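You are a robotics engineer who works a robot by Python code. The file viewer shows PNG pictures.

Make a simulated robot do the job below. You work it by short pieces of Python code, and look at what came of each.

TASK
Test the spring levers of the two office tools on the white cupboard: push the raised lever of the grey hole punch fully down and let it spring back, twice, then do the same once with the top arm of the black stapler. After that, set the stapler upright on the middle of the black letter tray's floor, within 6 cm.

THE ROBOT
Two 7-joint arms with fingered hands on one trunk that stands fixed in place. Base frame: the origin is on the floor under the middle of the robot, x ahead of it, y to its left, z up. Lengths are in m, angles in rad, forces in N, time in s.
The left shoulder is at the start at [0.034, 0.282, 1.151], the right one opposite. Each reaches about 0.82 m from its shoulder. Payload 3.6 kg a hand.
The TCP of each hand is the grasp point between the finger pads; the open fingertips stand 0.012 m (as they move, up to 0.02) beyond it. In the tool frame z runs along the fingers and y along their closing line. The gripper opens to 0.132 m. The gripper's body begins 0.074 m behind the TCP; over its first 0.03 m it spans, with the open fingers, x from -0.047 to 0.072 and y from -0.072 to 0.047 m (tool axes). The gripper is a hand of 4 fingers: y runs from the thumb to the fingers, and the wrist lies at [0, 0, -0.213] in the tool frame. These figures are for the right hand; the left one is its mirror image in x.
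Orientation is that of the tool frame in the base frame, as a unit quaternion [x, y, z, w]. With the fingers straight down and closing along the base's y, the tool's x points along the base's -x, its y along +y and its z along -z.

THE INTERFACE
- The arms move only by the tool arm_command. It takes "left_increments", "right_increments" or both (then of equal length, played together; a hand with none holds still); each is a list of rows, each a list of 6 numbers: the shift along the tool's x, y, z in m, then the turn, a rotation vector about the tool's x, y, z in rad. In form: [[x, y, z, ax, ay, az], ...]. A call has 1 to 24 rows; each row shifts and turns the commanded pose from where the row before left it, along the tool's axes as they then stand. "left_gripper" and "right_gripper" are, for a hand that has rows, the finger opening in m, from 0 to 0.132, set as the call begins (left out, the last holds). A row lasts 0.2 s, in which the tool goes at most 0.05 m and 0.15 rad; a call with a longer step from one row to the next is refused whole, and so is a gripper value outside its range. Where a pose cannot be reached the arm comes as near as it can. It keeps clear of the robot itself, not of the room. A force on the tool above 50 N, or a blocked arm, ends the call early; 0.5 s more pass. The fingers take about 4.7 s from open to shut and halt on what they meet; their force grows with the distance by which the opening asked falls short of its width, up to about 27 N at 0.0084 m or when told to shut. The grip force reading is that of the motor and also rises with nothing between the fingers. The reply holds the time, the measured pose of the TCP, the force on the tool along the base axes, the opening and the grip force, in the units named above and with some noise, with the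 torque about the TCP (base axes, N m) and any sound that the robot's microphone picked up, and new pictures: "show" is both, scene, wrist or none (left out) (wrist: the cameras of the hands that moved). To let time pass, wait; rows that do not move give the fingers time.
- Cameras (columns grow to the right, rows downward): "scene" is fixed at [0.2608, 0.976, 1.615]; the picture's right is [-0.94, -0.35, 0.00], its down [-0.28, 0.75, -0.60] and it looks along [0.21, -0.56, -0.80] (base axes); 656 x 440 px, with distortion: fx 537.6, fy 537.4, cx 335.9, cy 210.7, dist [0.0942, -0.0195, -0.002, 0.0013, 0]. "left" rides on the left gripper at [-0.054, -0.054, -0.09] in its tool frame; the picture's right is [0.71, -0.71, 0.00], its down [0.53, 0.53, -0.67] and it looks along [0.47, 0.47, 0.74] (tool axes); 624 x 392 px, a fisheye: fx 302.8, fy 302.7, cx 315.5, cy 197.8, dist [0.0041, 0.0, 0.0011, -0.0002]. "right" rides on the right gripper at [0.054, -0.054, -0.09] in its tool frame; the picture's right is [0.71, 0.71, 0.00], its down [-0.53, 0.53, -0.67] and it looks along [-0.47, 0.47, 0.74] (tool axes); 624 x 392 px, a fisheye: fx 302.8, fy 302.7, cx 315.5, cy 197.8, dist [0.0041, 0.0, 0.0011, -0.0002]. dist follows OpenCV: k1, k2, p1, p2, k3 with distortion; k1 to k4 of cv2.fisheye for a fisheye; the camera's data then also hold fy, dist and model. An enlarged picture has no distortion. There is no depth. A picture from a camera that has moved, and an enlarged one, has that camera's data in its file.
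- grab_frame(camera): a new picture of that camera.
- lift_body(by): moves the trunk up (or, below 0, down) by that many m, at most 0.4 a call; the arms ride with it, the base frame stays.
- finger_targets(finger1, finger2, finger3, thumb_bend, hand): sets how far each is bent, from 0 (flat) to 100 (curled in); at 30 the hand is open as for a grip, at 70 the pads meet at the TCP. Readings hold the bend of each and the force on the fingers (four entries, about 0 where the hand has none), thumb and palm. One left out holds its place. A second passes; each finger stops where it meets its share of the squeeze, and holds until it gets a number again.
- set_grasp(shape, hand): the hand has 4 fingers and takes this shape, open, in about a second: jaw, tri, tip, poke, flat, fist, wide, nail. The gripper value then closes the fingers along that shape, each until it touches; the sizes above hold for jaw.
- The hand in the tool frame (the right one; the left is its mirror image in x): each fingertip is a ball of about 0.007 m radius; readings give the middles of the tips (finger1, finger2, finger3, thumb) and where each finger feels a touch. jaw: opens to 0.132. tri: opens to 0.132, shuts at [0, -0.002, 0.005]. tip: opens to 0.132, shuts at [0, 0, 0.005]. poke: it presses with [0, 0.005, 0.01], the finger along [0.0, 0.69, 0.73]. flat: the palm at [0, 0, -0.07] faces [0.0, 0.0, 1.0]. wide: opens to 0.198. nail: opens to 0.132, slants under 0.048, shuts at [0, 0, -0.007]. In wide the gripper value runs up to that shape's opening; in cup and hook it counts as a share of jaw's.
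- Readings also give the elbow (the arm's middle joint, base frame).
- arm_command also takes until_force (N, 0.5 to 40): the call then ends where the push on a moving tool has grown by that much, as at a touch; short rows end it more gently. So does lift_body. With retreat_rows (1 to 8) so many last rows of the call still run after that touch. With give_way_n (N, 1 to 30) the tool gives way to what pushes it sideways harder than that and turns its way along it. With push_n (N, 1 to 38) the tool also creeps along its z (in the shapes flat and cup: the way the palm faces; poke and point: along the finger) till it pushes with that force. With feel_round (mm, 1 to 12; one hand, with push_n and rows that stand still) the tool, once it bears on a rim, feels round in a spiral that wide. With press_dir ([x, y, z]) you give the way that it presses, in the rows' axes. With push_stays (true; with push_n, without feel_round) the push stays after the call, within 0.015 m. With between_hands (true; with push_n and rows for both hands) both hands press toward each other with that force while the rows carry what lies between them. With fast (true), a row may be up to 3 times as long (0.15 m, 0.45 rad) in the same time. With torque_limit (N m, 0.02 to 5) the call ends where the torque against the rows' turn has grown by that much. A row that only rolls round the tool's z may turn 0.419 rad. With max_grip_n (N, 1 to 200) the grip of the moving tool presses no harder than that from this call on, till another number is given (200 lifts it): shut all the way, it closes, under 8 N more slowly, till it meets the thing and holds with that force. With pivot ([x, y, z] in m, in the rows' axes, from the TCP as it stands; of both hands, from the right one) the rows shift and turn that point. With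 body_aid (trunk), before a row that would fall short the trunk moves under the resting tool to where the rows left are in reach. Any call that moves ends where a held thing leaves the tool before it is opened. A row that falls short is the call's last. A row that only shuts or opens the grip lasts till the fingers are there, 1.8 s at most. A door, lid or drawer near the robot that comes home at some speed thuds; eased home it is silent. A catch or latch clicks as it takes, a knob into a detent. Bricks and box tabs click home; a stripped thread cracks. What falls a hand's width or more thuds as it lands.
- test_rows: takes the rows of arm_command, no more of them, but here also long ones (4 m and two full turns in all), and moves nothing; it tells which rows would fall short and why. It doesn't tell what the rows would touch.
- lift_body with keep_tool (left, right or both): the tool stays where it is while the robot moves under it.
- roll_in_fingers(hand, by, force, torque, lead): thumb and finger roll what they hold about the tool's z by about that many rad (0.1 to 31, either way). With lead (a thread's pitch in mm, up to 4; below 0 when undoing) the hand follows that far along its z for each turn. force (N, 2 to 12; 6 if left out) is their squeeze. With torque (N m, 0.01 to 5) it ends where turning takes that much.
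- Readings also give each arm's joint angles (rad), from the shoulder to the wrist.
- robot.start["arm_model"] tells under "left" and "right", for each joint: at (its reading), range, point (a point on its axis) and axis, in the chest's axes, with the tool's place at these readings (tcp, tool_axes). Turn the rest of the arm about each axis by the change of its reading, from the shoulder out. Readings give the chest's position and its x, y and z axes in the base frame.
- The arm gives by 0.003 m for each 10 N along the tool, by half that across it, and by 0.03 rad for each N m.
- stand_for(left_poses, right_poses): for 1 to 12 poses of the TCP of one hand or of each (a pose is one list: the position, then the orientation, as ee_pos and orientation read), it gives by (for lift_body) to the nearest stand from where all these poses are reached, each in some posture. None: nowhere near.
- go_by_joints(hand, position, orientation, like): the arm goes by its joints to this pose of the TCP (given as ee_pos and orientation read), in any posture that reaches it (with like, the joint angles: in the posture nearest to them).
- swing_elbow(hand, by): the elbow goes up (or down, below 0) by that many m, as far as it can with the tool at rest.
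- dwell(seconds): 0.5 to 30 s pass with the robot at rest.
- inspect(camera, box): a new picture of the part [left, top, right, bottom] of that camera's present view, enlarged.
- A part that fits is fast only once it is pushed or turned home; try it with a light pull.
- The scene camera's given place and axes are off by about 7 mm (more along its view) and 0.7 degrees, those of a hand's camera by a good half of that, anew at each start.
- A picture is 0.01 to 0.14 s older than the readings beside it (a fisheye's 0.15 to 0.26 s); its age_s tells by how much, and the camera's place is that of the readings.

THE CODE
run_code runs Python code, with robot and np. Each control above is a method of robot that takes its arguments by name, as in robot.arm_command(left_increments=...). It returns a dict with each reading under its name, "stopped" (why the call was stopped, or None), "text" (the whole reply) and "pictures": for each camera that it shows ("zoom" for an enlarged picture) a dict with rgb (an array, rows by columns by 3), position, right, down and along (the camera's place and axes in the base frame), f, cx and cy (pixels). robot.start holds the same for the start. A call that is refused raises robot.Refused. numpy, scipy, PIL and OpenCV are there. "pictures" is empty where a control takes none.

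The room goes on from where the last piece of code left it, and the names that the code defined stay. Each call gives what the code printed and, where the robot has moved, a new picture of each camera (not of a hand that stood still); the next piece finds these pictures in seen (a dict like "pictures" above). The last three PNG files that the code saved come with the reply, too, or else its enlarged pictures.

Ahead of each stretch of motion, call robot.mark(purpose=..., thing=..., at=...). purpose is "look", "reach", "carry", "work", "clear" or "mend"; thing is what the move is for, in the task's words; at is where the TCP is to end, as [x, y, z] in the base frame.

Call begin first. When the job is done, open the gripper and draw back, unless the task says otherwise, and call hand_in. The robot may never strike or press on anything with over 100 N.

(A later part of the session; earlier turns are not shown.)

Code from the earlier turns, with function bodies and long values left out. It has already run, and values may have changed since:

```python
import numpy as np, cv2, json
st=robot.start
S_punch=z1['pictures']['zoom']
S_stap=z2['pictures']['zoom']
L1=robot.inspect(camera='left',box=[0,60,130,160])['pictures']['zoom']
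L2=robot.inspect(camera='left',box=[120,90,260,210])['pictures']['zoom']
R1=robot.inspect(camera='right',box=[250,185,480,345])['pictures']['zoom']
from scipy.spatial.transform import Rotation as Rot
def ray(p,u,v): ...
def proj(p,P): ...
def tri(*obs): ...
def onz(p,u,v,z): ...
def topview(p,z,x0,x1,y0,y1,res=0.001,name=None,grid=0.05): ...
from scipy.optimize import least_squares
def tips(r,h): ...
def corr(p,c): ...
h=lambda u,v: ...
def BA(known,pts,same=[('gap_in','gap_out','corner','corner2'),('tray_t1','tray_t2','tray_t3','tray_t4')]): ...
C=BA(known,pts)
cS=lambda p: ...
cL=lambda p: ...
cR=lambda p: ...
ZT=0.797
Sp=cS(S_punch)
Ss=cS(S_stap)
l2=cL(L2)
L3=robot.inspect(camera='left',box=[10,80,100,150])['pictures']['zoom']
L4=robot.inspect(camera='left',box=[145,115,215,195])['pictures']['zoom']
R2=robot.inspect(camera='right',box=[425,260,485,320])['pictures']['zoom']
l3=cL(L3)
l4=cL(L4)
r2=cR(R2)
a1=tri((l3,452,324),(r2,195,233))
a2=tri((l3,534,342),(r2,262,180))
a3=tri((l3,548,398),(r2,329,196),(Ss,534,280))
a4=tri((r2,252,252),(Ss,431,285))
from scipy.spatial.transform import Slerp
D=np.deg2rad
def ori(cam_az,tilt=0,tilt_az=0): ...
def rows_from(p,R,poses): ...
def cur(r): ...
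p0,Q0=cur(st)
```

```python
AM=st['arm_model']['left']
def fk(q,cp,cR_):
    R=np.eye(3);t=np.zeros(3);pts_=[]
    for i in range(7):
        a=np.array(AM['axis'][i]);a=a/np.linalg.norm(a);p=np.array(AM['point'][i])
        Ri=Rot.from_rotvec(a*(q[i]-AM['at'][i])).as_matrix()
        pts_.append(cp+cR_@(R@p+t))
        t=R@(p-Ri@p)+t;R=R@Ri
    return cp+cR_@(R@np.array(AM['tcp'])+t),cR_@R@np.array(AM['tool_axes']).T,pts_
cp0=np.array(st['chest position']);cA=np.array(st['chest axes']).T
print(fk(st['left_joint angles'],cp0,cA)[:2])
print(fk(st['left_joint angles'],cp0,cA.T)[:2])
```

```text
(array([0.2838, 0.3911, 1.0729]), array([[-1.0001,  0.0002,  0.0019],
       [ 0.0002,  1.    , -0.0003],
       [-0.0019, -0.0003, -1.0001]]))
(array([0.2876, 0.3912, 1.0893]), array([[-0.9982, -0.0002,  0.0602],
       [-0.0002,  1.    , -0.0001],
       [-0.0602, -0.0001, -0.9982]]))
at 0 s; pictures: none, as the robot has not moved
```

```python
rng=np.array(AM['range'])
def ik(p,Q,q0,cp,cR_):
    def f(q):
        P,R,_=fk(q,cp,cR_)
        return np.r_[(P-p)*10,(Rot.from_matrix(R)*Q.inv()).as_rotvec()*3,(q-q0)*0.003]
    s=least_squares(f,np.clip(q0,rng[:,0]+1e-3,rng[:,1]-1e-3),bounds=(rng[:,0],rng[:,1]))
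    P,R,pp=fk(s.x,cp,cR_)
    return s.x,np.linalg.norm(P-p),pp[3]
np.set_printoptions(precision=3)
for dz in (0,-0.1):
  for tilt in (22,26,30):
    q=np.array(st['left_joint angles']);print('dz',dz,'tilt',tilt)
    for p,Q in [([0.37,0.646,0.85],ori(-50)),([0.495,0.70,0.85],ori(-66,tilt-8,24)),([0.545,0.721,0.83],ori(-66,tilt,24)),([0.685,0.49,0.835],ori(-72,tilt,18))]:
        q,e,el=ik(np.array(p),Q,q,cp0+[0,0,dz],cA);print('  ',q,round(e,4),el)
np.set_printoptions(precision=4)
```

```text
dz 0 tilt 22
   [ 0.27   1.458 -0.384  1.346 -1.638  1.4   -1.764] 0.0 [0.091 0.587 1.114]
   [ 0.727  1.187 -0.534  0.748 -1.846  1.253 -2.327] 0.0 [0.194 0.544 1.085]
   [ 1.051  1.016 -1.382  0.194 -1.094  0.936 -2.65 ] 0.0039 [0.264 0.49  1.091]
   [ 1.287  0.634 -1.567  0.194 -1.267  0.926 -2.246] 0.0049 [0.335 0.374 1.095]
dz 0 tilt 26
   [ 0.27   1.458 -0.384  1.346 -1.638  1.4   -1.764] 0.0 [0.091 0.587 1.114]
   [ 0.634  1.228 -0.498  0.877 -1.844  1.178 -2.258] 0.0 [0.173 0.554 1.082]
   [ 0.826  1.049 -0.521  0.463 -1.881  0.977 -2.494] 0.0 [0.23  0.515 1.073]
   [ 1.112  0.683 -0.716  0.454 -2.146  1.006 -2.107] 0.0 [0.316 0.406 1.075]
dz 0 tilt 30
   [ 0.27   1.458 -0.384  1.346 -1.638  1.4   -1.764] 0.0 [0.091 0.587 1.114]
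   [ 0.551  1.26  -0.466  0.982 -1.851  1.098 -2.197] 0.0 [0.155 0.562 1.081]
   [ 0.709  1.098 -0.489  0.646 -1.896  0.911 -2.387] 0.0 [0.203 0.531 1.063]
   [ 1.021  0.74  -0.689  0.654 -2.226  0.985 -1.986] 0.0 [0.298 0.429 1.059]
dz -0.1 tilt 22
   [ 0.311  1.597 -0.274  1.393 -1.534  1.572 -1.752] 0.0 [0.086 0.59  1.061]
   [ 0.825  1.303 -0.489  0.848 -1.85   1.451 -2.285] 0.0 [0.188 0.555 1.028]
   [ 0.977  1.154 -0.531  0.521 -1.927  1.242 -2.452] 0.0 [0.234 0.524 1.023]
   [ 1.261  0.757 -0.696  0.493 -2.129  1.263 -2.124] 0.0 [0.325 0.413 1.026]
dz -0.1 tilt 26
   [ 0.311  1.597 -0.274  1.393 -1.534  1.572 -1.752] 0.0 [0.086 0.59  1.061]
   [ 0.725  1.344 -0.44   0.968 -1.833  1.377 -2.225] 0.0 [0.168 0.564 1.025]
   [ 0.849  1.209 -0.478  0.709 -1.915  1.184 -2.355] 0.0 [0.208 0.541 1.012]
   [ 1.166  0.819 -0.666  0.705 -2.172  1.245 -2.016] 0.0 [0.308 0.438 1.009]
dz -0.1 tilt 30
   [ 0.311  1.597 -0.274  1.393 -1.534  1.572 -1.752] 0.0 [0.086 0.59  1.061]
   [ 0.631  1.38  -0.396  1.07  -1.824  1.295 -2.171] 0.0 [0.15  0.571 1.023]
   [ 0.747  1.245 -0.435  0.839 -1.915  1.113 -2.284] 0.0 [0.187 0.552 1.005]
   [ 1.094  0.857 -0.64   0.847 -2.22   1.211 -1.939] 0.0 [0.295 0.453 0.996]
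at 0 s; pictures: none, as the robot has not moved
```

```python
def brief(r):
    print('t',r['time_s'],'stopped',r['stopped'])
    for k in ('ee_pos','orientation','wrist_force','moment','width','gripper_force','bend','finger forces','fingertips','joint angles','elbow'):
        print(' ',k,r.get('left_'+k))
    for k in r:
        if 'sound' in k or 'touch' in k or 'mean' in k: print(' ',k,r[k])
def bez(cp,n,ease=True):
    cp=np.array(cp,float);out=[];ss=[]
    for i in range(1,n+1):
        s=i/n
        if ease: s=0.35*s+0.65*(s*s*(3-2*s))
        c=cp.copy()
        while len(c)>1: c=c[:-1]*(1-s)+c[1:]*s
        out.append(c[0]);ss.append(s)
    return out,ss
def path(p,Q,cps,Q1,n,ease=True):
    ps,ss=bez([p]+list(cps),n,ease);sl=Slerp([0,1],Rot.concatenate([Q,Q1]))
    return [(a,sl(min(s,1.0))) for a,s in zip(ps,ss)]
Pa=np.array([0.365,0.651,0.912]);Qp=ori(-45)
robot.mark(purpose='reach',thing='raised lever of the grey hole punch',at=Pa.tolist())
r=robot.lift_body(by=-0.1);brief(r);print(r['chest position'],r['chest axes'])
Lb=robot.grab_frame(camera='left')['pictures']['left']
Lb_z=robot.inspect(camera='left',box=[0,110,200,290])['pictures']['zoom']
p,Q=cur(r)
assert abs(p[2]-0.97)<0.02
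rows=rows_from(p,Q,path(p,Q,[[0.32,0.50,0.97],[0.36,0.635,0.965],Pa],Qp,20))
print(robot.test_rows(left_increments=rows)['text'])
r=robot.arm_command(left_increments=rows,left_gripper=0.003);print(r['text'])
```

```text
t 2.4 stopped None
  ee_pos [0.2845, 0.3918, 0.9703]
  orientation [0.0, 1.0, 0.0, -0.001]
  wrist_force [0.6, -0.1, 0.1]
  moment [-0.02, 0.01, -0.01]
  width 0.1318
  gripper_force 0.2
  bend [30.0, 30.0, 30.0, 30.0]
  finger forces [0.1, 0.1, 0.0, 0.0, 0.0, 0.0]
  fingertips [[-0.0732, 0.0, 0.0045], [-0.0001, 0.0733, 0.0051], [0.0732, 0.0, 0.0046], [0.0001, -0.0732, 0.0049]]
  joint angles [0.361, 1.649, 0.227, 2.306, -1.161, 1.869, -0.668]
  elbow [0.0969, 0.5889, 1.0893]
[0.0177, 0.0006, 1.0484] [[0.9969, -0.0002, -0.0784], [0.0002, 1.0, -0.0001], [0.0784, 0.0, 0.9969]]
every row is in reach
left fingertips at the last pose, as now bent (base frame): [[0.438, 0.651, 0.909], [0.365, 0.724, 0.909], [0.292, 0.651, 0.908], [0.365, 0.578, 0.909]]
time_s: 7.6
left_ee_pos: [0.3637, 0.6514, 0.9127]
left_orientation: [0.0, 1.0, 0.0, -0.001]
left_wrist_force: [-1.0, 0.9, 0.0]
left_moment: [0.0, -0.02, 0.0]
left_width: 0.0049
left_gripper_force: 0.0
left_shape: jaw
left_bend: [70.0, 69.0, 70.0, 68.0]
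left_finger forces: [0.0, 0.0, 0.1, 0.0, 0.0, 0.0]
left_fingertips: [[-0.0068, -0.0001, 0.0045], [0.0001, 0.0079, 0.0053], [0.007, 0.0001, 0.0046], [-0.0002, -0.0088, 0.0046]]
left_joint angles: [0.255, 1.784, -0.18, 1.403, -1.358, 1.597, -1.698]
left_elbow: [0.0816, 0.5854, 1.1119]
right_ee_pos: [0.3497, 0.0583, 0.9993]
right_orientation: [0.001, 1.0, 0.0, -0.001]
right_wrist_force: [-0.3, -1.0, 0.3]
right_moment: [-0.03, -0.05, 0.0]
right_width: 0.1319
right_gripper_force: 0.0
right_shape: jaw
right_bend: [30.0, 30.0, 30.0, 30.0]
right_finger forces: [0.1, 0.1, 0.0, 0.0, 0.1, 0.1]
right_fingertips: [[0.0723, -0.0005, 0.0053], [0.0002, 0.0728, 0.0063], [-0.072, -0.0002, 0.0044], [-0.0008, -0.0729, 0.0052]]
right_joint angles: [1.723, 0.195, -0.831, 1.571, 1.613, -2.005, 0.161]
right_elbow: [0.3622, -0.2053, 1.0937]
left joints allow a turn about the tool's z of: [1.222, -4.712]
trunk travel left (down, up): [-0.325, 0.35]
chest position: [0.0176, 0.0006, 1.0485]
chest axes: [[0.9969, -0.0001, -0.0783], [0.0001, 1.0, -0.0001], [0.0783, 0.0001, 0.9969]]
at 8 s; pictures: scene, right, left, 031_zoom.png
```

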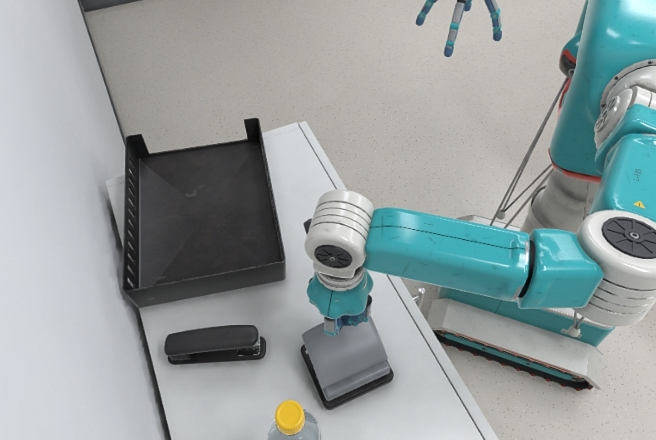

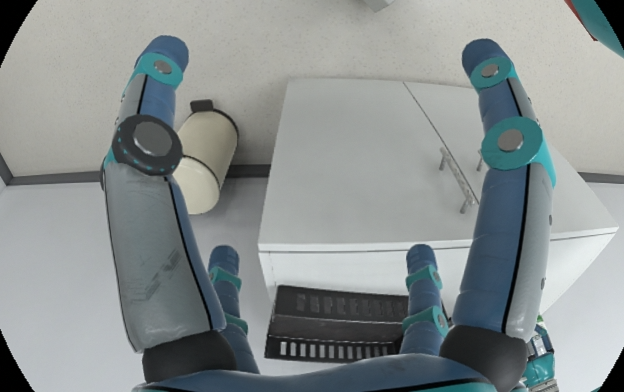

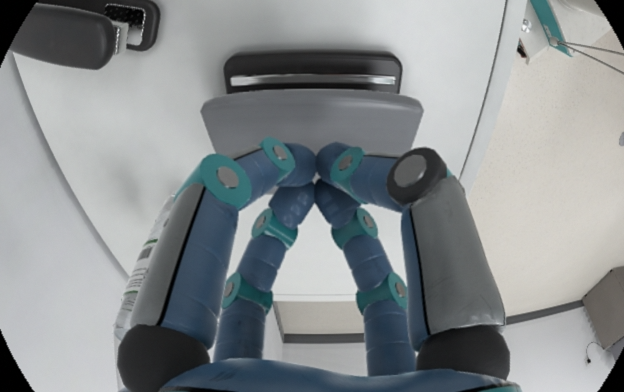

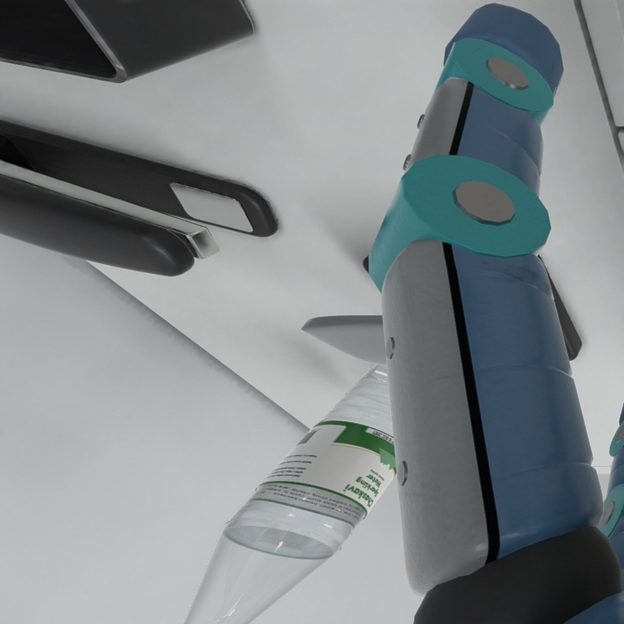

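```python
La=seen['left']
La_z=robot.inspect(camera='left',box=[185,30,440,200])['pictures']['zoom']
Sa_z=robot.inspect(camera='scene',box=[280,290,420,420])['pictures']['zoom']
la=cL(La)
print(tri((Sp,386,61),(la,421,103)),tri((Sp,161,155),(la,204,104)),tri((Sp,264,94),(la,312,92)))
print(tri((Sp,161,155),(cL(Lb_z),302,328),(la,202,108)))
print(onz(la,312,52,ZT+.003))
print({a:La_z[a] for a in ('f','cx','cy')})
```

```text
(array([0.339 , 0.6015, 0.8687]), [0.0004, 0.0004]) (array([0.4141, 0.6769, 0.8689]), [0.0001, 0.0001]) (array([0.3816, 0.6362, 0.8729]), [0.0012, 0.0012])
(array([0.4134, 0.678 , 0.8711]), [0.0003, 0.0004, 0.0002])
[0.3808 0.636  0.8   ]
{'f': 618.8, 'cx': 320.3, 'cy': 515.5}
at 8 s; pictures: 035_zoom.png, 036_zoom.png
```

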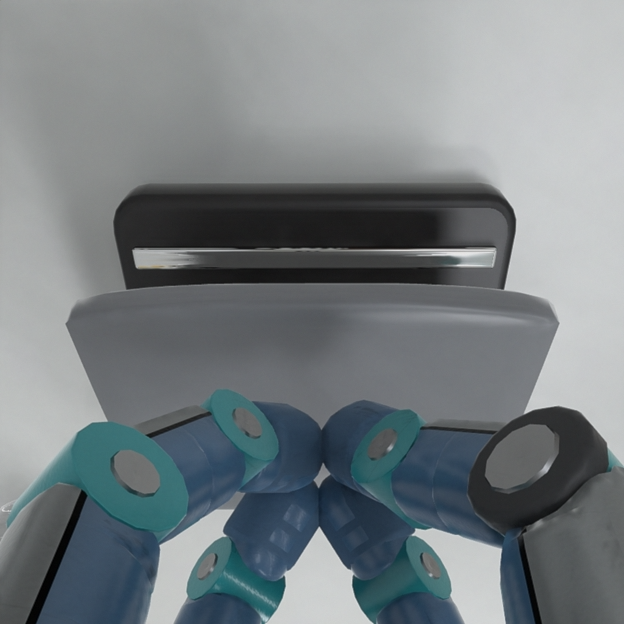

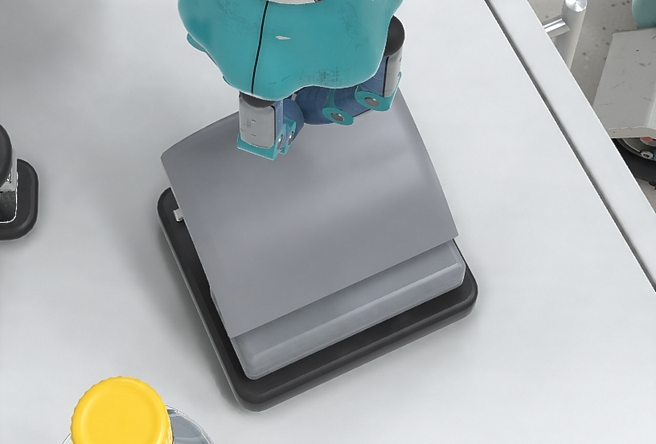

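```python
out=np.array([0.7071,-0.7071,0])
def line_rows(Q,steps): return [list(map(float,np.r_[Q.inv().apply(s),0,0,0])) for s in steps]
dn=np.array([0,0,-1.])
robot.mark(purpose='work',thing='raised lever of the grey hole punch',at=[0.366,0.649,0.852])
steps=[dn*0.005]*6+[dn*0.003+out*0.0006]*4+[dn*0.002+out*0.0001]*14
r=robot.arm_command(left_increments=line_rows(Qp,steps),until_force=20);print(r['text'][:1200])
z=robot.inspect(camera='scene',box=[280,290,420,420])['pictures']['zoom']
zl=robot.inspect(camera='left',box=[150,10,480,230])['pictures']['zoom']
```

```text
time_s: 12.3
left_ee_pos: [0.3713, 0.6472, 0.8695]
left_orientation: [0.0, 1.0, 0.0, 0.007]
left_wrist_force: [-1.5, 0.5, 10.7]
left_moment: [-0.02, -0.02, -0.01]
left_width: 0.004
left_gripper_force: 0.0
left_shape: jaw
left_bend: [69.0, 69.0, 69.0, 69.0]
left_finger forces: [5.4, 3.5, 0.0, 0.1, 5.0, 0.1]
left_fingertips: [[-0.0081, -0.0005, 0.0053], [-0.0003, 0.0087, 0.0045], [0.0091, -0.0001, 0.0048], [0.0001, -0.0082, 0.0049]]
left_touch: [[-0.0062, -0.0026, 0.0091], [-0.0028, 0.007, 0.011], -, [-0.003, -0.0075, 0.0098]]
left_joint angles: [0.234, 1.717, -0.216, 1.429, -1.412, 1.51, -1.676]
left_elbow: [0.0838, 0.5878, 1.0943]
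right_ee_pos: [0.3471, 0.0564, 1.0017]
right_orientation: [0.001, 1.0, 0.0, -0.001]
right_wrist_force: [0.5, -0.3, -0.5]
right_moment: [-0.02, 0.02, 0.01]
right_width: 0.1319
right_gripper_force: 0.0
right_shape: jaw
right_bend: [30.0, 30.0, 30.0, 30.0]
right_finger forces: [0.0, 0.0, 0.0, 0.0, 0.1, 0.0]
right_fingertips: [[0.0723, -0.0005, 0.0053], [0.0002, 0.0728, 0.0063], [-0.072, -0.0002, 0.0044], [-0.0008, -0.0729, 0.0052]]
right_joint angles: [1.723, 0.195, -0.829, 1.571, 1.613, -2.007, 0.161]
right_elbow: [0.3622, -0.2053, 1.0937]
left joints allow
at 12 s; pictures: scene, left, 038_zoom.png, 039_zoom.png
```

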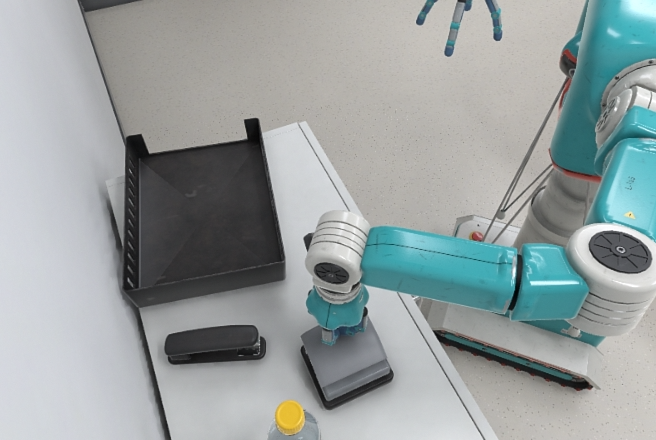

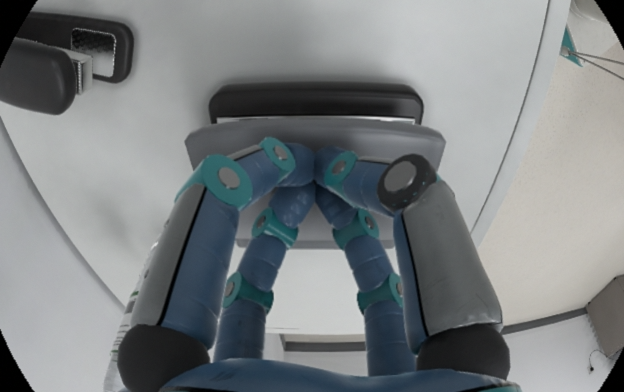

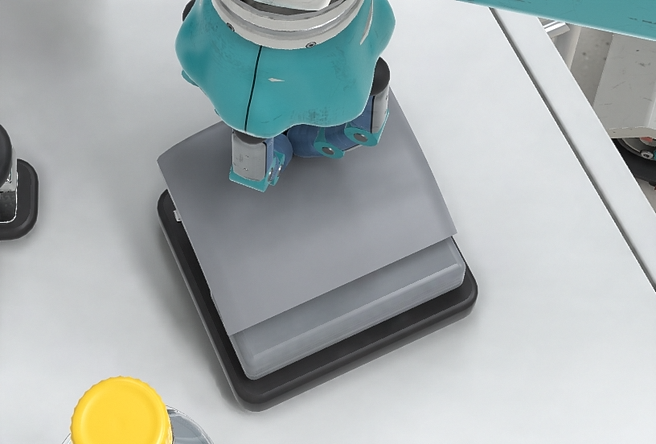

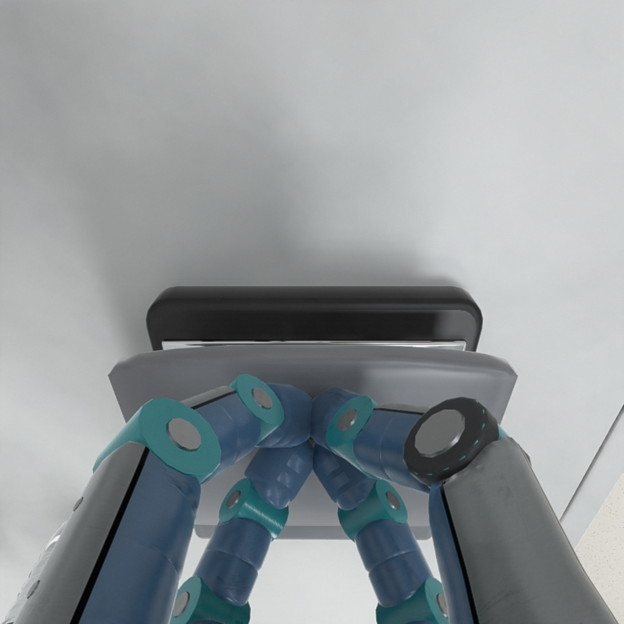

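```python
print(r['stopped']);print(r['text'][1150:])
lz=cL(zl);sz=cS(z)
print(tri((sz,157,160),(lz,108,375)), tri((Sp,161,155),(cL(La_z),66,324)))
print(fk(r['left_joint angles'],np.array(r['chest position']),np.array(r['chest axes']).T)[0])
```

```text
stopped in row 21 (left hand): the force on the tool changed by as much as was asked; the commanded pose now lies on the row's line, as far along as the tool got
elbow: [0.3622, -0.2053, 1.0937]
left joints allow a turn about the tool's z of: [1.222, -4.712]
trunk travel left (down, up): [-0.326, 0.35]
chest position: [0.0158, -0.0005, 1.0491]
chest axes: [[0.997, 0.0001, -0.0775], [0.0, 1.0, 0.0007], [0.0775, -0.0007, 0.997]]
heard: thud
stopped in row 21 (left hand): the force on the tool changed by as much as was asked; the commanded pose now lies on the row's line, as far along as the tool got
(array([0.418 , 0.6748, 0.8563]), [0.0004, 0.0004]) (array([0.4133, 0.6787, 0.8732]), [0.0, 0.0])
[0.3701 0.6471 0.872 ]
at 12 s; pictures: none, as the robot has not moved
```

```python
def s1(r):
    ex=[l for l in r['text'].split('\n') if l.startswith('heard') or 'mean' in l]
    print(r['time_s'],r['left_ee_pos'],r['left_wrist_force'],r['left_finger forces'],r['left_bend'],np.round(tips(r,'left')[:,2],4),r['stopped'],ex)
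r=robot.arm_command(left_increments=line_rows(Qp,[dn*0.003]*4));s1(r)
log=[r]
for i in range(5):
    if r['left_wrist_force'][2]>25 or r['stopped']: break
    r=robot.arm_command(left_increments=line_rows(Qp,[dn*0.0018]*2));s1(r);log.append(r)
z=robot.inspect(camera='scene',box=[280,290,420,420])['pictures']['zoom']
zl=robot.inspect(camera='left',box=[150,10,480,230])['pictures']['zoom']
```

```text
13.6 [0.3723, 0.6459, 0.8647] [-0.6, -1.9, 21.2] [0.1, 5.6, 8.5, 0.0, 11.6, 0.0] [69.0, 69.0, 69.0, 69.0] [0.8596 0.8601 0.8593 0.8598] None []
14.2 [0.3721, 0.6459, 0.8648] [-1.1, -0.6, 27.1] [2.8, 4.7, 17.8, 0.0, 7.9, 0.0] [69.0, 69.0, 69.0, 69.0] [0.8597 0.8602 0.8594 0.8599] None []
at 14 s; pictures: scene, left, 043_zoom.png, 044_zoom.png
```

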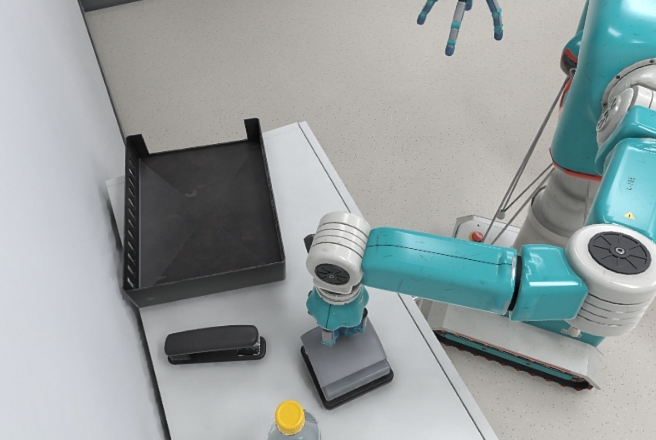

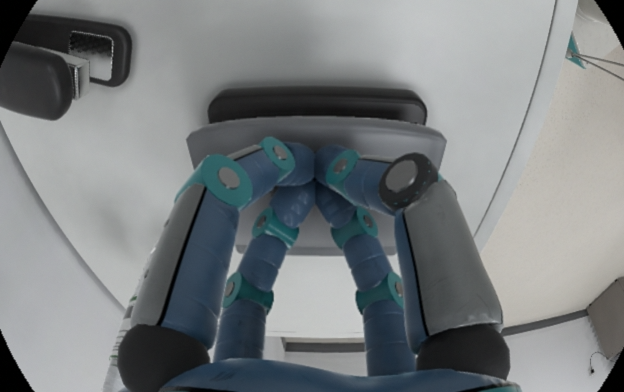

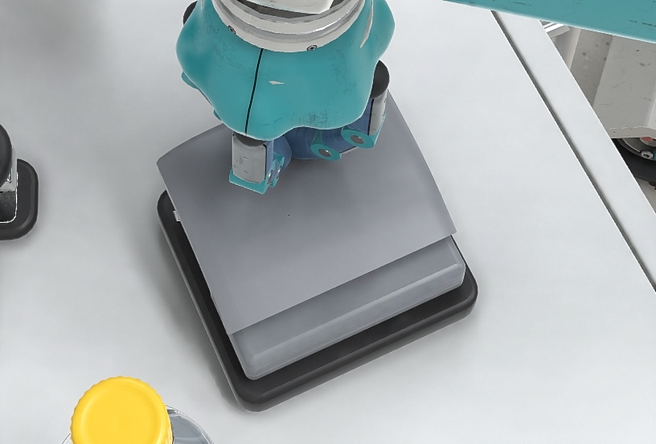

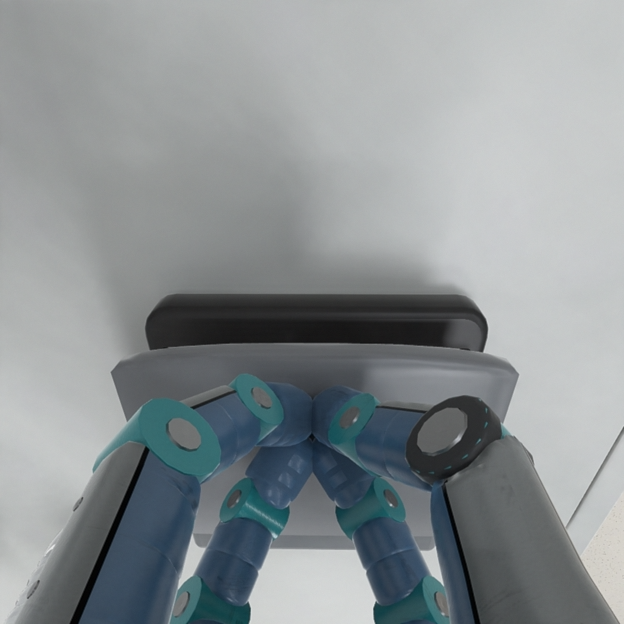

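```python
import re
print(tri((cS(z),157,162),(cL(zl),110,373)))
def cmdpos(r,Q):
    t=robot.test_rows(left_increments=[[0,0,0,0,0,0]])['text']
    T=np.array(json.loads(re.search(r'(\[\[.*\]\])',t).group(1)))
    return (T-Q.apply(np.array(r['left_fingertips']))).mean(0)
pc=cmdpos(r,Qp);print('cmd',pc)
Pup=np.array([0.3655,0.6505,0.897])
pbot=pc.copy()
if pc[2]>0.858: pbot=np.array([0.3675,0.6485,0.849])
robot.mark(purpose='clear',thing='raised lever of the grey hole punch',at=Pup.tolist())
rows=rows_from(pbot,Qp,path(pbot,Qp,[pbot+[0,0,0.025],Pup],Qp,8))
r=robot.arm_command(left_increments=rows);s1(r)
z=robot.inspect(camera='scene',box=[280,290,420,420])['pictures']['zoom']
zl=robot.inspect(camera='left',box=[150,10,480,230])['pictures']['zoom']
print(cmdpos(r,Qp),proj(cL(zl),[0.4133,0.6787,0.8732]))
```

```text
(array([0.4194, 0.6745, 0.8531]), [0.0014, 0.0014])
cmd [0.3712 0.6471 0.848 ]
16.1 [0.3654, 0.6499, 0.8975] [0.0, -0.5, -0.3] [0.1, 0.0, 0.0, 0.0, 0.0, 0.0] [69.0, 69.0, 69.0, 69.0] [0.8921 0.8919 0.8913 0.8921] None []
[0.3649 0.6508 0.8966] [[116.2617 351.9825]]
at 16 s; pictures: scene, left, 048_zoom.png, 049_zoom.png
```

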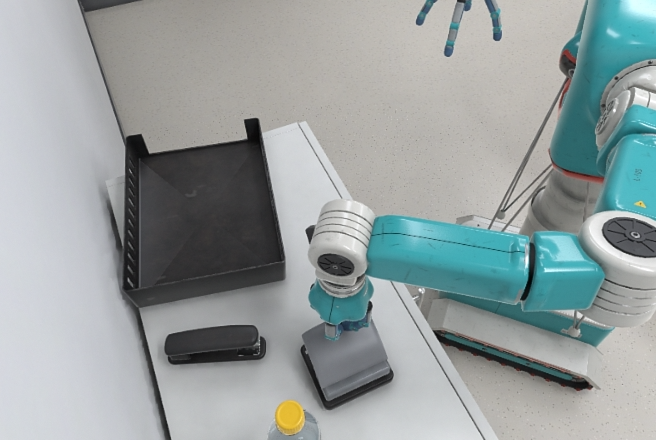

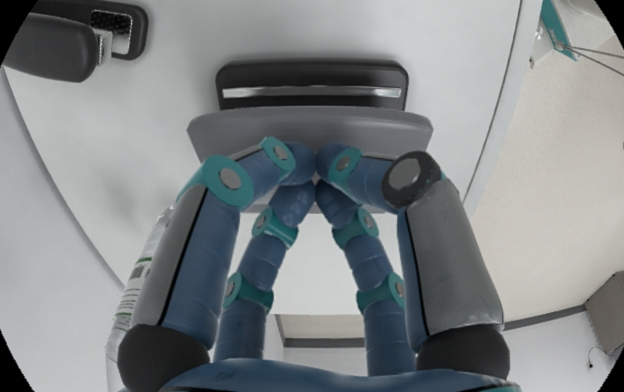

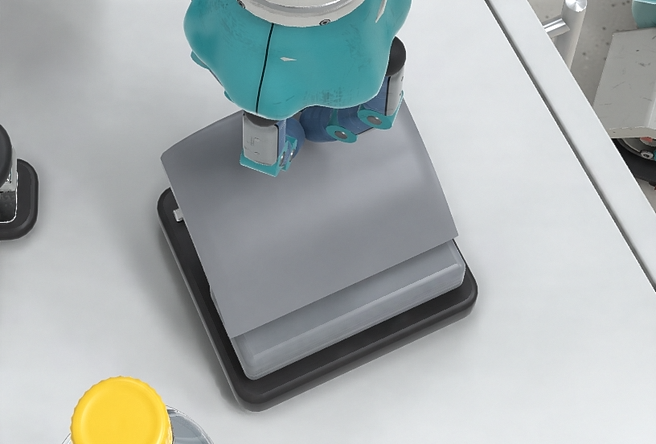

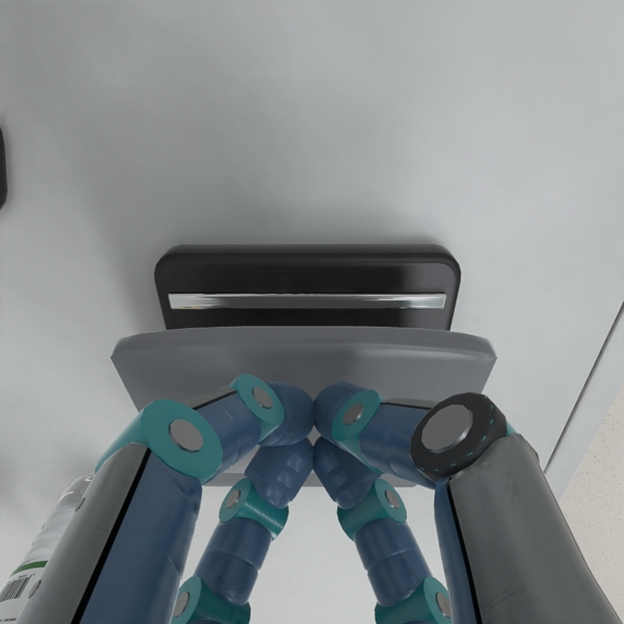

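```python
pc=cmdpos(r,Qp)
Pb=np.array([0.3695,0.6475,0.8485])
robot.mark(purpose='work',thing='raised lever of the grey hole punch',at=[0.371,0.647,0.865])
rows=rows_from(pc,Qp,path(pc,Qp,[pc+[0,0,-0.018],Pb+[0,0,0.018],Pb],Qp,13))+[[0]*6]
r=robot.arm_command(left_increments=rows);s1(r)
z=robot.inspect(camera='scene',box=[280,290,420,420])['pictures']['zoom']
zl=robot.inspect(camera='left',box=[150,10,480,230])['pictures']['zoom']
Lst=robot.inspect(camera='left',box=[10,0,150,125])['pictures']['zoom']
print({a:Lst[a] for a in ('f','cx','cy')})
```

```text
19.4 [0.3704, 0.6475, 0.8631] [-2.0, -1.1, 22.7] [0.0, 0.0, 0.0, 0.1, 20.4, 0.0] [71.0, 71.0, 71.0, 68.0] [0.8599 0.8596 0.859  0.8599] None ['heard: thud']
{'f': 333.5, 'cx': 715.0, 'cy': 715.0}
at 19 s; pictures: scene, left, 054_zoom.png, 055_zoom.png, 056_zoom.png
```

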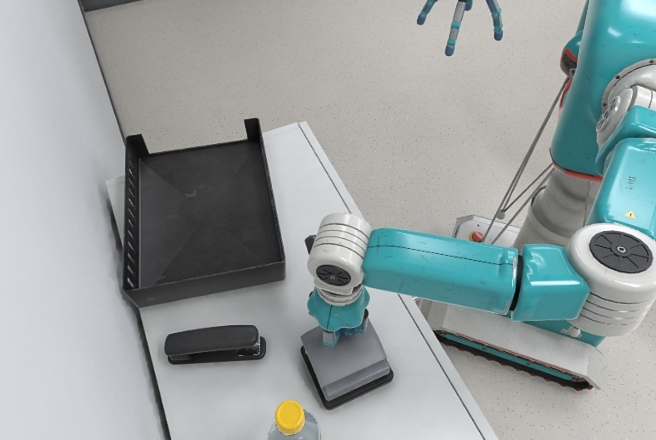

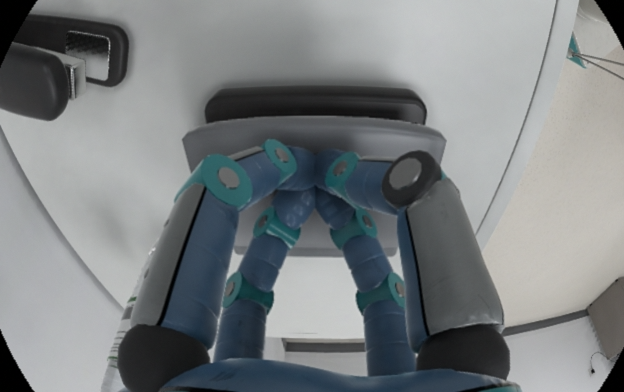

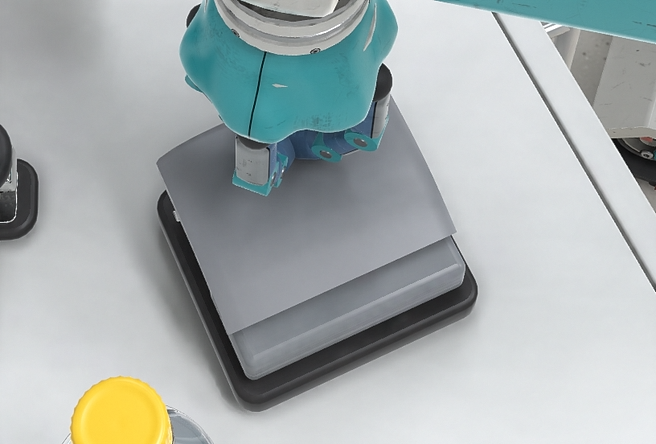

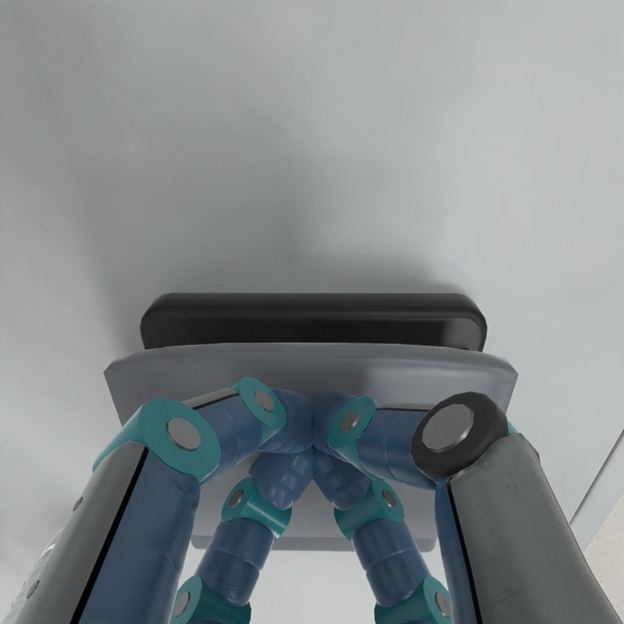

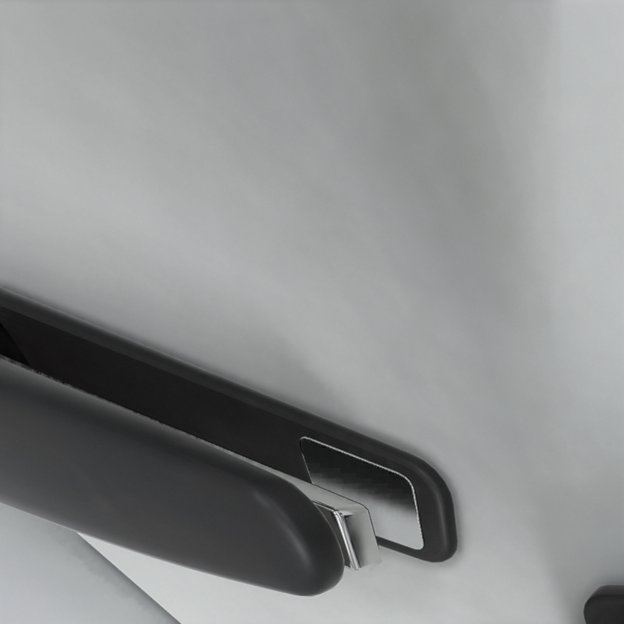

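```python
ls=cL(Lst);lb=cL(Lb_z)
U=np.array([np.cos(D(24)),np.sin(D(24)),0]);N=np.array([-np.sin(D(24)),np.cos(D(24)),0])
un=lambda P:np.array([P@U,P@N,P[2]])
for nm,o in {'a1':[(l3,452,324),(r2,195,233),(ls,300,435),(lb,169,182)],'a2':[(l3,534,342),(ls,415,482),(lb,236,199)],'a3':[(l3,548,398),(r2,329,196),(Ss,534,280),(ls,424,550),(lb,254,233)],
 'magb':[(l3,504,381),(r2,311,250),(ls,368,507),(lb,206,229)],'magb2':[(l3,513,414),(ls,381,561),(lb,219,252)]}.items():
    P,e=tri(*o);print(nm,un(P),e)
print([un(onz(ls,u,v,ZT+.002)) for u,v in [(0,286),(410,454),(457,520)]])
print([un(onz(Ss,u,v,ZT+.002)) for u,v in [(130,323),(535,304),(563,250),(108,300)]])
# top arm silhouette on its centre plane
def onn(p,u,v,n):
    o,d=ray(p,u,v);return o+d*(n-o@N)/(d@N)
print('S far edge',[un(onn(Ss,u,v,0.424)) for u,v in [(115,181),(250,159),(400,143),(500,142)]])
print('S near edge',[un(onn(Ss,u,v,0.454)) for u,v in [(115,283),(250,270),(400,254),(500,240)]])
print('L low edge',[un(onn(l3,u,v,0.421)) for u,v in [(135,251),(240,293),(350,336),(455,376)]])
print('L far edge',[un(onn(l3,u,v,0.451)) for u,v in [(130,320),(255,378),(380,421),(460,440)]])
print('Ls far edge',[un(onn(ls,u,v,0.451)) for u,v in [(0,503),(150,557),(300,595)]])
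print('Ls low edge',[un(onn(ls,u,v,0.421)) for u,v in [(0,356),(150,419),(285,480)]])
```

```text
a1 [0.7559 0.4243 0.8074] [0.0009, 0.0009, 0.0015, 0.0014]
a2 [0.724  0.4245 0.8058] [0.0032, 0.0013, 0.002]
a3 [0.7226 0.4502 0.8074] [0.0007, 0.0011, 0.001, 0.0021, 0.0012]
magb [0.7202 0.4288 0.8322] [0.001, 0.0011, 0.0018, 0.0016]
magb2 [0.7177 0.4435 0.8359] [0.001, 0.0017, 0.0012]
[array([0.8345, 0.4179, 0.799 ]), array([0.7295, 0.4193, 0.799 ]), array([0.7159, 0.4369, 0.799 ])]
[array([0.856 , 0.4543, 0.799 ]), array([0.7221, 0.4555, 0.799 ]), array([0.7132, 0.437 , 0.799 ]), array([0.8643, 0.4459, 0.799 ])]
S far edge [array([0.8541, 0.424 , 0.8433]), array([0.8084, 0.424 , 0.8543]), array([0.7594, 0.424 , 0.8601]), array([0.7278, 0.424 , 0.857 ])]
S near edge [array([0.8531, 0.454 , 0.8318]), array([0.8091, 0.454 , 0.8363]), array([0.7604, 0.454 , 0.8424]), array([0.7277, 0.454 , 0.8491])]
L low edge [array([0.8511, 0.421 , 0.8268]), array([0.8107, 0.421 , 0.834 ]), array([0.7676, 0.421 , 0.8411]), array([0.7256, 0.421 , 0.8473])]
L far edge [array([0.8591, 0.451 , 0.8353]), array([0.8046, 0.451 , 0.8499]), array([0.7561, 0.451 , 0.8554]), array([0.7276, 0.451 , 0.8536])]
Ls far edge [array([0.7937, 0.451 , 0.8545]), array([0.7605, 0.451 , 0.8585]), array([0.729, 0.451, 0.856])]
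Ls low edge [array([0.7922, 0.421 , 0.8378]), array([0.7604, 0.421 , 0.8423]), array([0.7272, 0.421 , 0.8492])]
at 19 s; pictures: none, as the robot has not moved
```

```python
W=lambda u,n,z:U*u+N*n+np.array([0,0,z])
pc=cmdpos(r,Qp);print(pc)
Pup=np.array([0.3665,0.6505,0.900])
robot.mark(purpose='clear',thing='raised lever of the grey hole punch',at=Pup.tolist())
r=robot.arm_command(left_increments=rows_from(pc,Qp,path(pc,Qp,[pc+[0,0,0.025],Pup],Qp,8)));s1(r)
Qs=ori(-66,16,24);Ps=W(0.742,0.437,0.886)
robot.mark(purpose='reach',thing='top arm of the black stapler',at=Ps.tolist())
rows=rows_from(Pup,Qp,path(Pup,Qp,[Pup+[0.02,0.007,0.025],Ps+[-0.02,-0.007,0.035],Ps],Qs,12))
t=robot.test_rows(left_increments=rows)['text'];print(t);assert 'every row' in t
r=robot.arm_command(left_increments=rows);brief(r);print(Ps,Qs.as_quat())
z=robot.inspect(camera='scene',box=[145,260,420,420])['pictures']['zoom']
zl=robot.inspect(camera='left',box=[110,10,440,230])['pictures']['zoom']
```

```text
[0.37   0.6468 0.8487]
21.2 [0.367, 0.6512, 0.8981] [0.0, 0.6, -0.2] [0.1, 0.1, 0.0, 0.1, 0.0, 0.1] [69.0, 69.0, 69.0, 69.0] [0.8929 0.8933 0.8928 0.8933] stopped in row 8 (left hand): the held thing left the tool; the commanded pose is now the measured one []
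every row is in reach
left fingertips at the last pose, as now bent (base frame): [[0.51, 0.698, 0.883], [0.505, 0.71, 0.883], [0.494, 0.705, 0.879], [0.499, 0.693, 0.879]]
t 23.9 stopped None
  ee_pos [0.5003, 0.701, 0.8862]
  orientation [0.18, 0.973, 0.077, 0.12]
  wrist_force [0.2, 0.7, 0.8]
  moment [0.0, -0.04, -0.01]
  width 0.0041
  gripper_force 0.1
  bend [69.0, 69.0, 69.0, 69.0]
  finger forces [0.0, 0.1, 0.0, 0.0, 0.0, 0.1]
  fingertips [[-0.009, 0.0001, 0.0053], [-0.0003, 0.0094, 0.0048], [0.0092, 0.0003, 0.0052], [0.0002, -0.009, 0.0048]]
  joint angles [0.817, 1.395, -0.414, 0.963, -1.813, 1.478, -2.238]
  elbow [0.1812, 0.57, 1.0421]
[0.5001 0.701  0.886 ] [0.1805 0.9737 0.0788 0.1147]
at 24 s; pictures: scene, left, 062_zoom.png, 063_zoom.png
```

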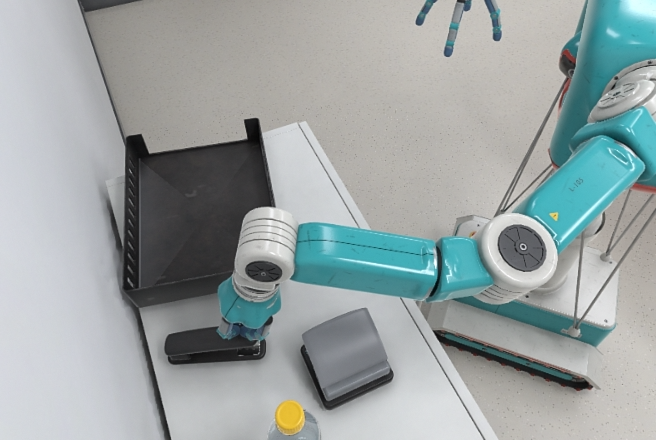

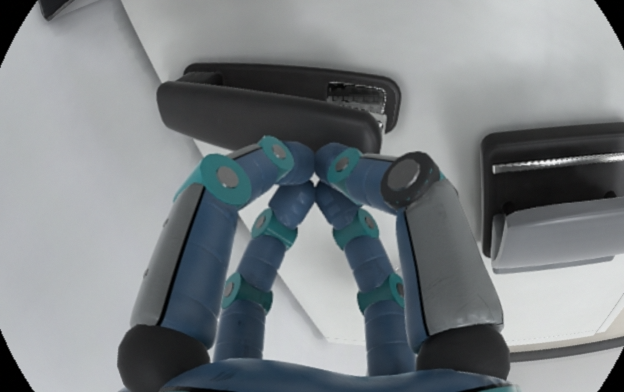

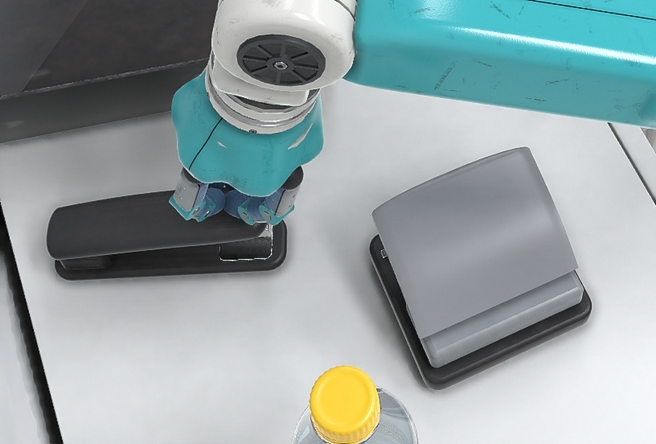

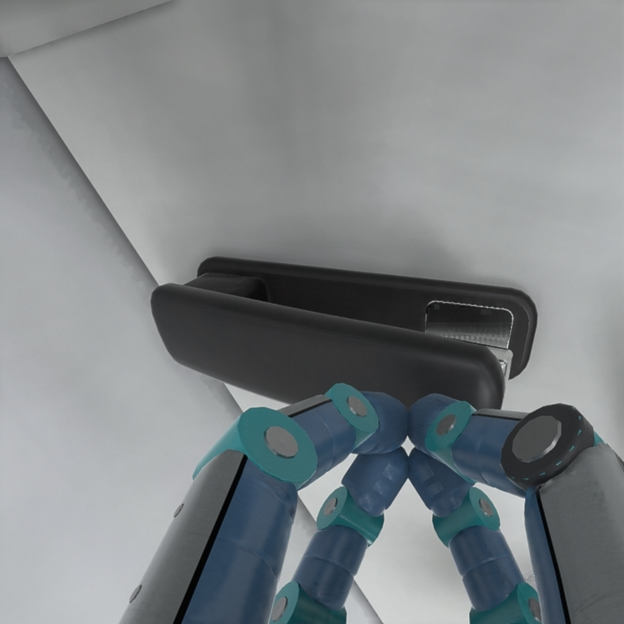

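```python
lz=cL(zl)
chk=[un(onz(lz,427,300,0.807)),un(onz(lz,513,309,0.807)),un(onz(lz,400,276,0.799)),un(onz(lz,230,257,0.799))];print(chk)
assert abs(chk[0][1]-0.4243)<0.003
pc=cmdpos(r,Qs);print(un(pc))
Pb=W(0.738,0.437,0.841)
robot.mark(purpose='work',thing='top arm of the black stapler',at=W(0.738,0.437,0.852).tolist())
rows=rows_from(pc,Qs,path(pc,Qs,[pc+[0,0,-0.018],Pb+[0,0,0.016],Pb],Qs,15))+[[0]*6]
r=robot.arm_command(left_increments=rows,until_force=35);s1(r);print(un(np.array(r['left_ee_pos'])))
z=robot.inspect(camera='scene',box=[145,295,285,390])['pictures']['zoom']
zl=robot.inspect(camera='left',box=[110,10,440,230])['pictures']['zoom']
```

```text
[array([0.758 , 0.4232, 0.807 ]), array([0.7249, 0.4231, 0.807 ]), array([0.7715, 0.4179, 0.799 ]), array([0.8496, 0.417 , 0.799 ])]
[0.7424 0.4365 0.8858]
27.6 [0.4965, 0.7003, 0.8534] [-4.5, -0.8, 20.4] [0.0, 0.0, 15.3, 0.1, 11.9, 0.1] [69.0, 68.0, 70.0, 68.0] [0.8503 0.8501 0.8476 0.8484] None ['heard: thud']
[0.7384 0.4378 0.8534]
at 28 s; pictures: scene, left, 067_zoom.png, 068_zoom.png
```

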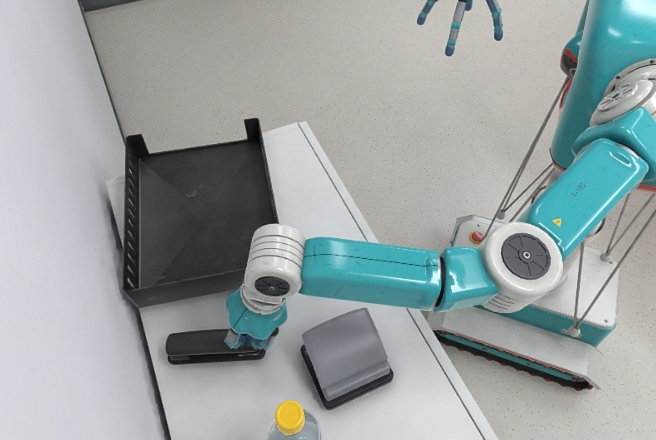

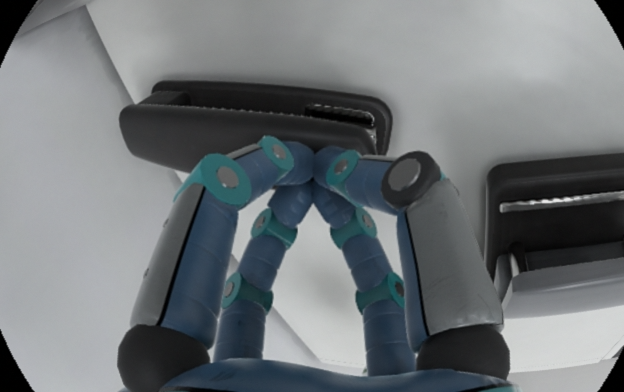

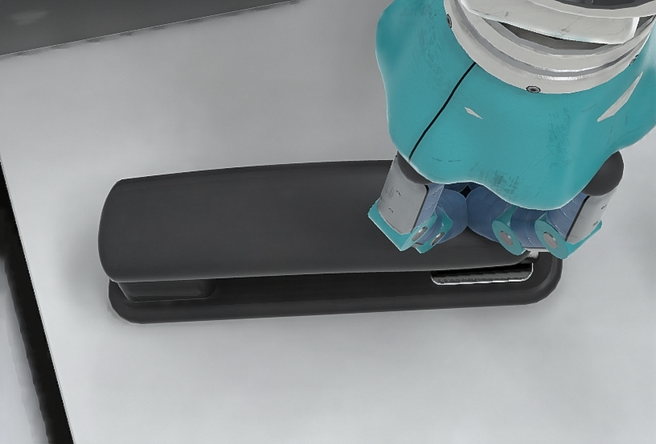

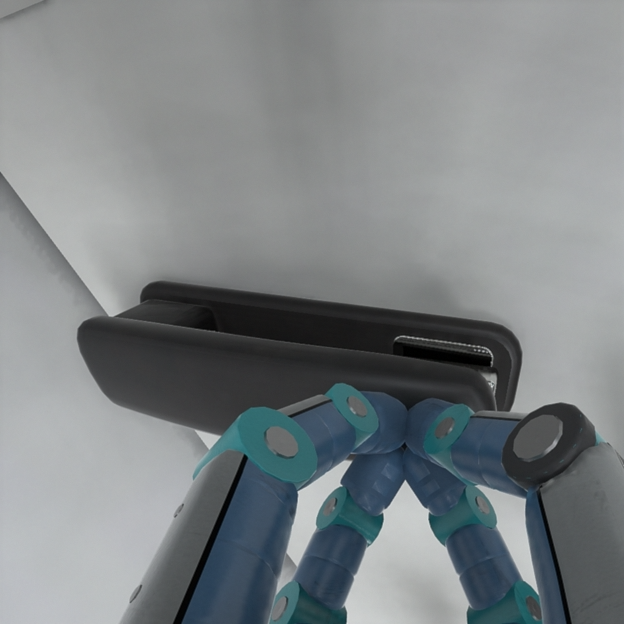

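```python
r=robot.arm_command(left_increments=line_rows(Qs,[dn*0.002-U*0.0003]*2));s1(r);print(un(np.array(r['left_ee_pos'])))
z2=robot.inspect(camera='scene',box=[145,295,285,390])['pictures']['zoom']
print([un(onn(cS(z),u,v,0.454)) for u,v in [(115,282),(250,277),(400,271),(500,265)]])
```

```text
28.5 [0.4968, 0.6976, 0.8534] [-2.1, -1.2, 24.9] [0.0, 4.2, 11.3, 0.0, 20.0, 0.0] [69.0, 68.0, 70.0, 69.0] [0.8503 0.8502 0.8476 0.8483] None []
[0.7376 0.4352 0.8534]
[array([0.8529, 0.454 , 0.8326]), array([0.8102, 0.454 , 0.8307]), array([0.7624, 0.454 , 0.8289]), array([0.7301, 0.454 , 0.8293])]
at 29 s; pictures: scene, 071_zoom.png
```

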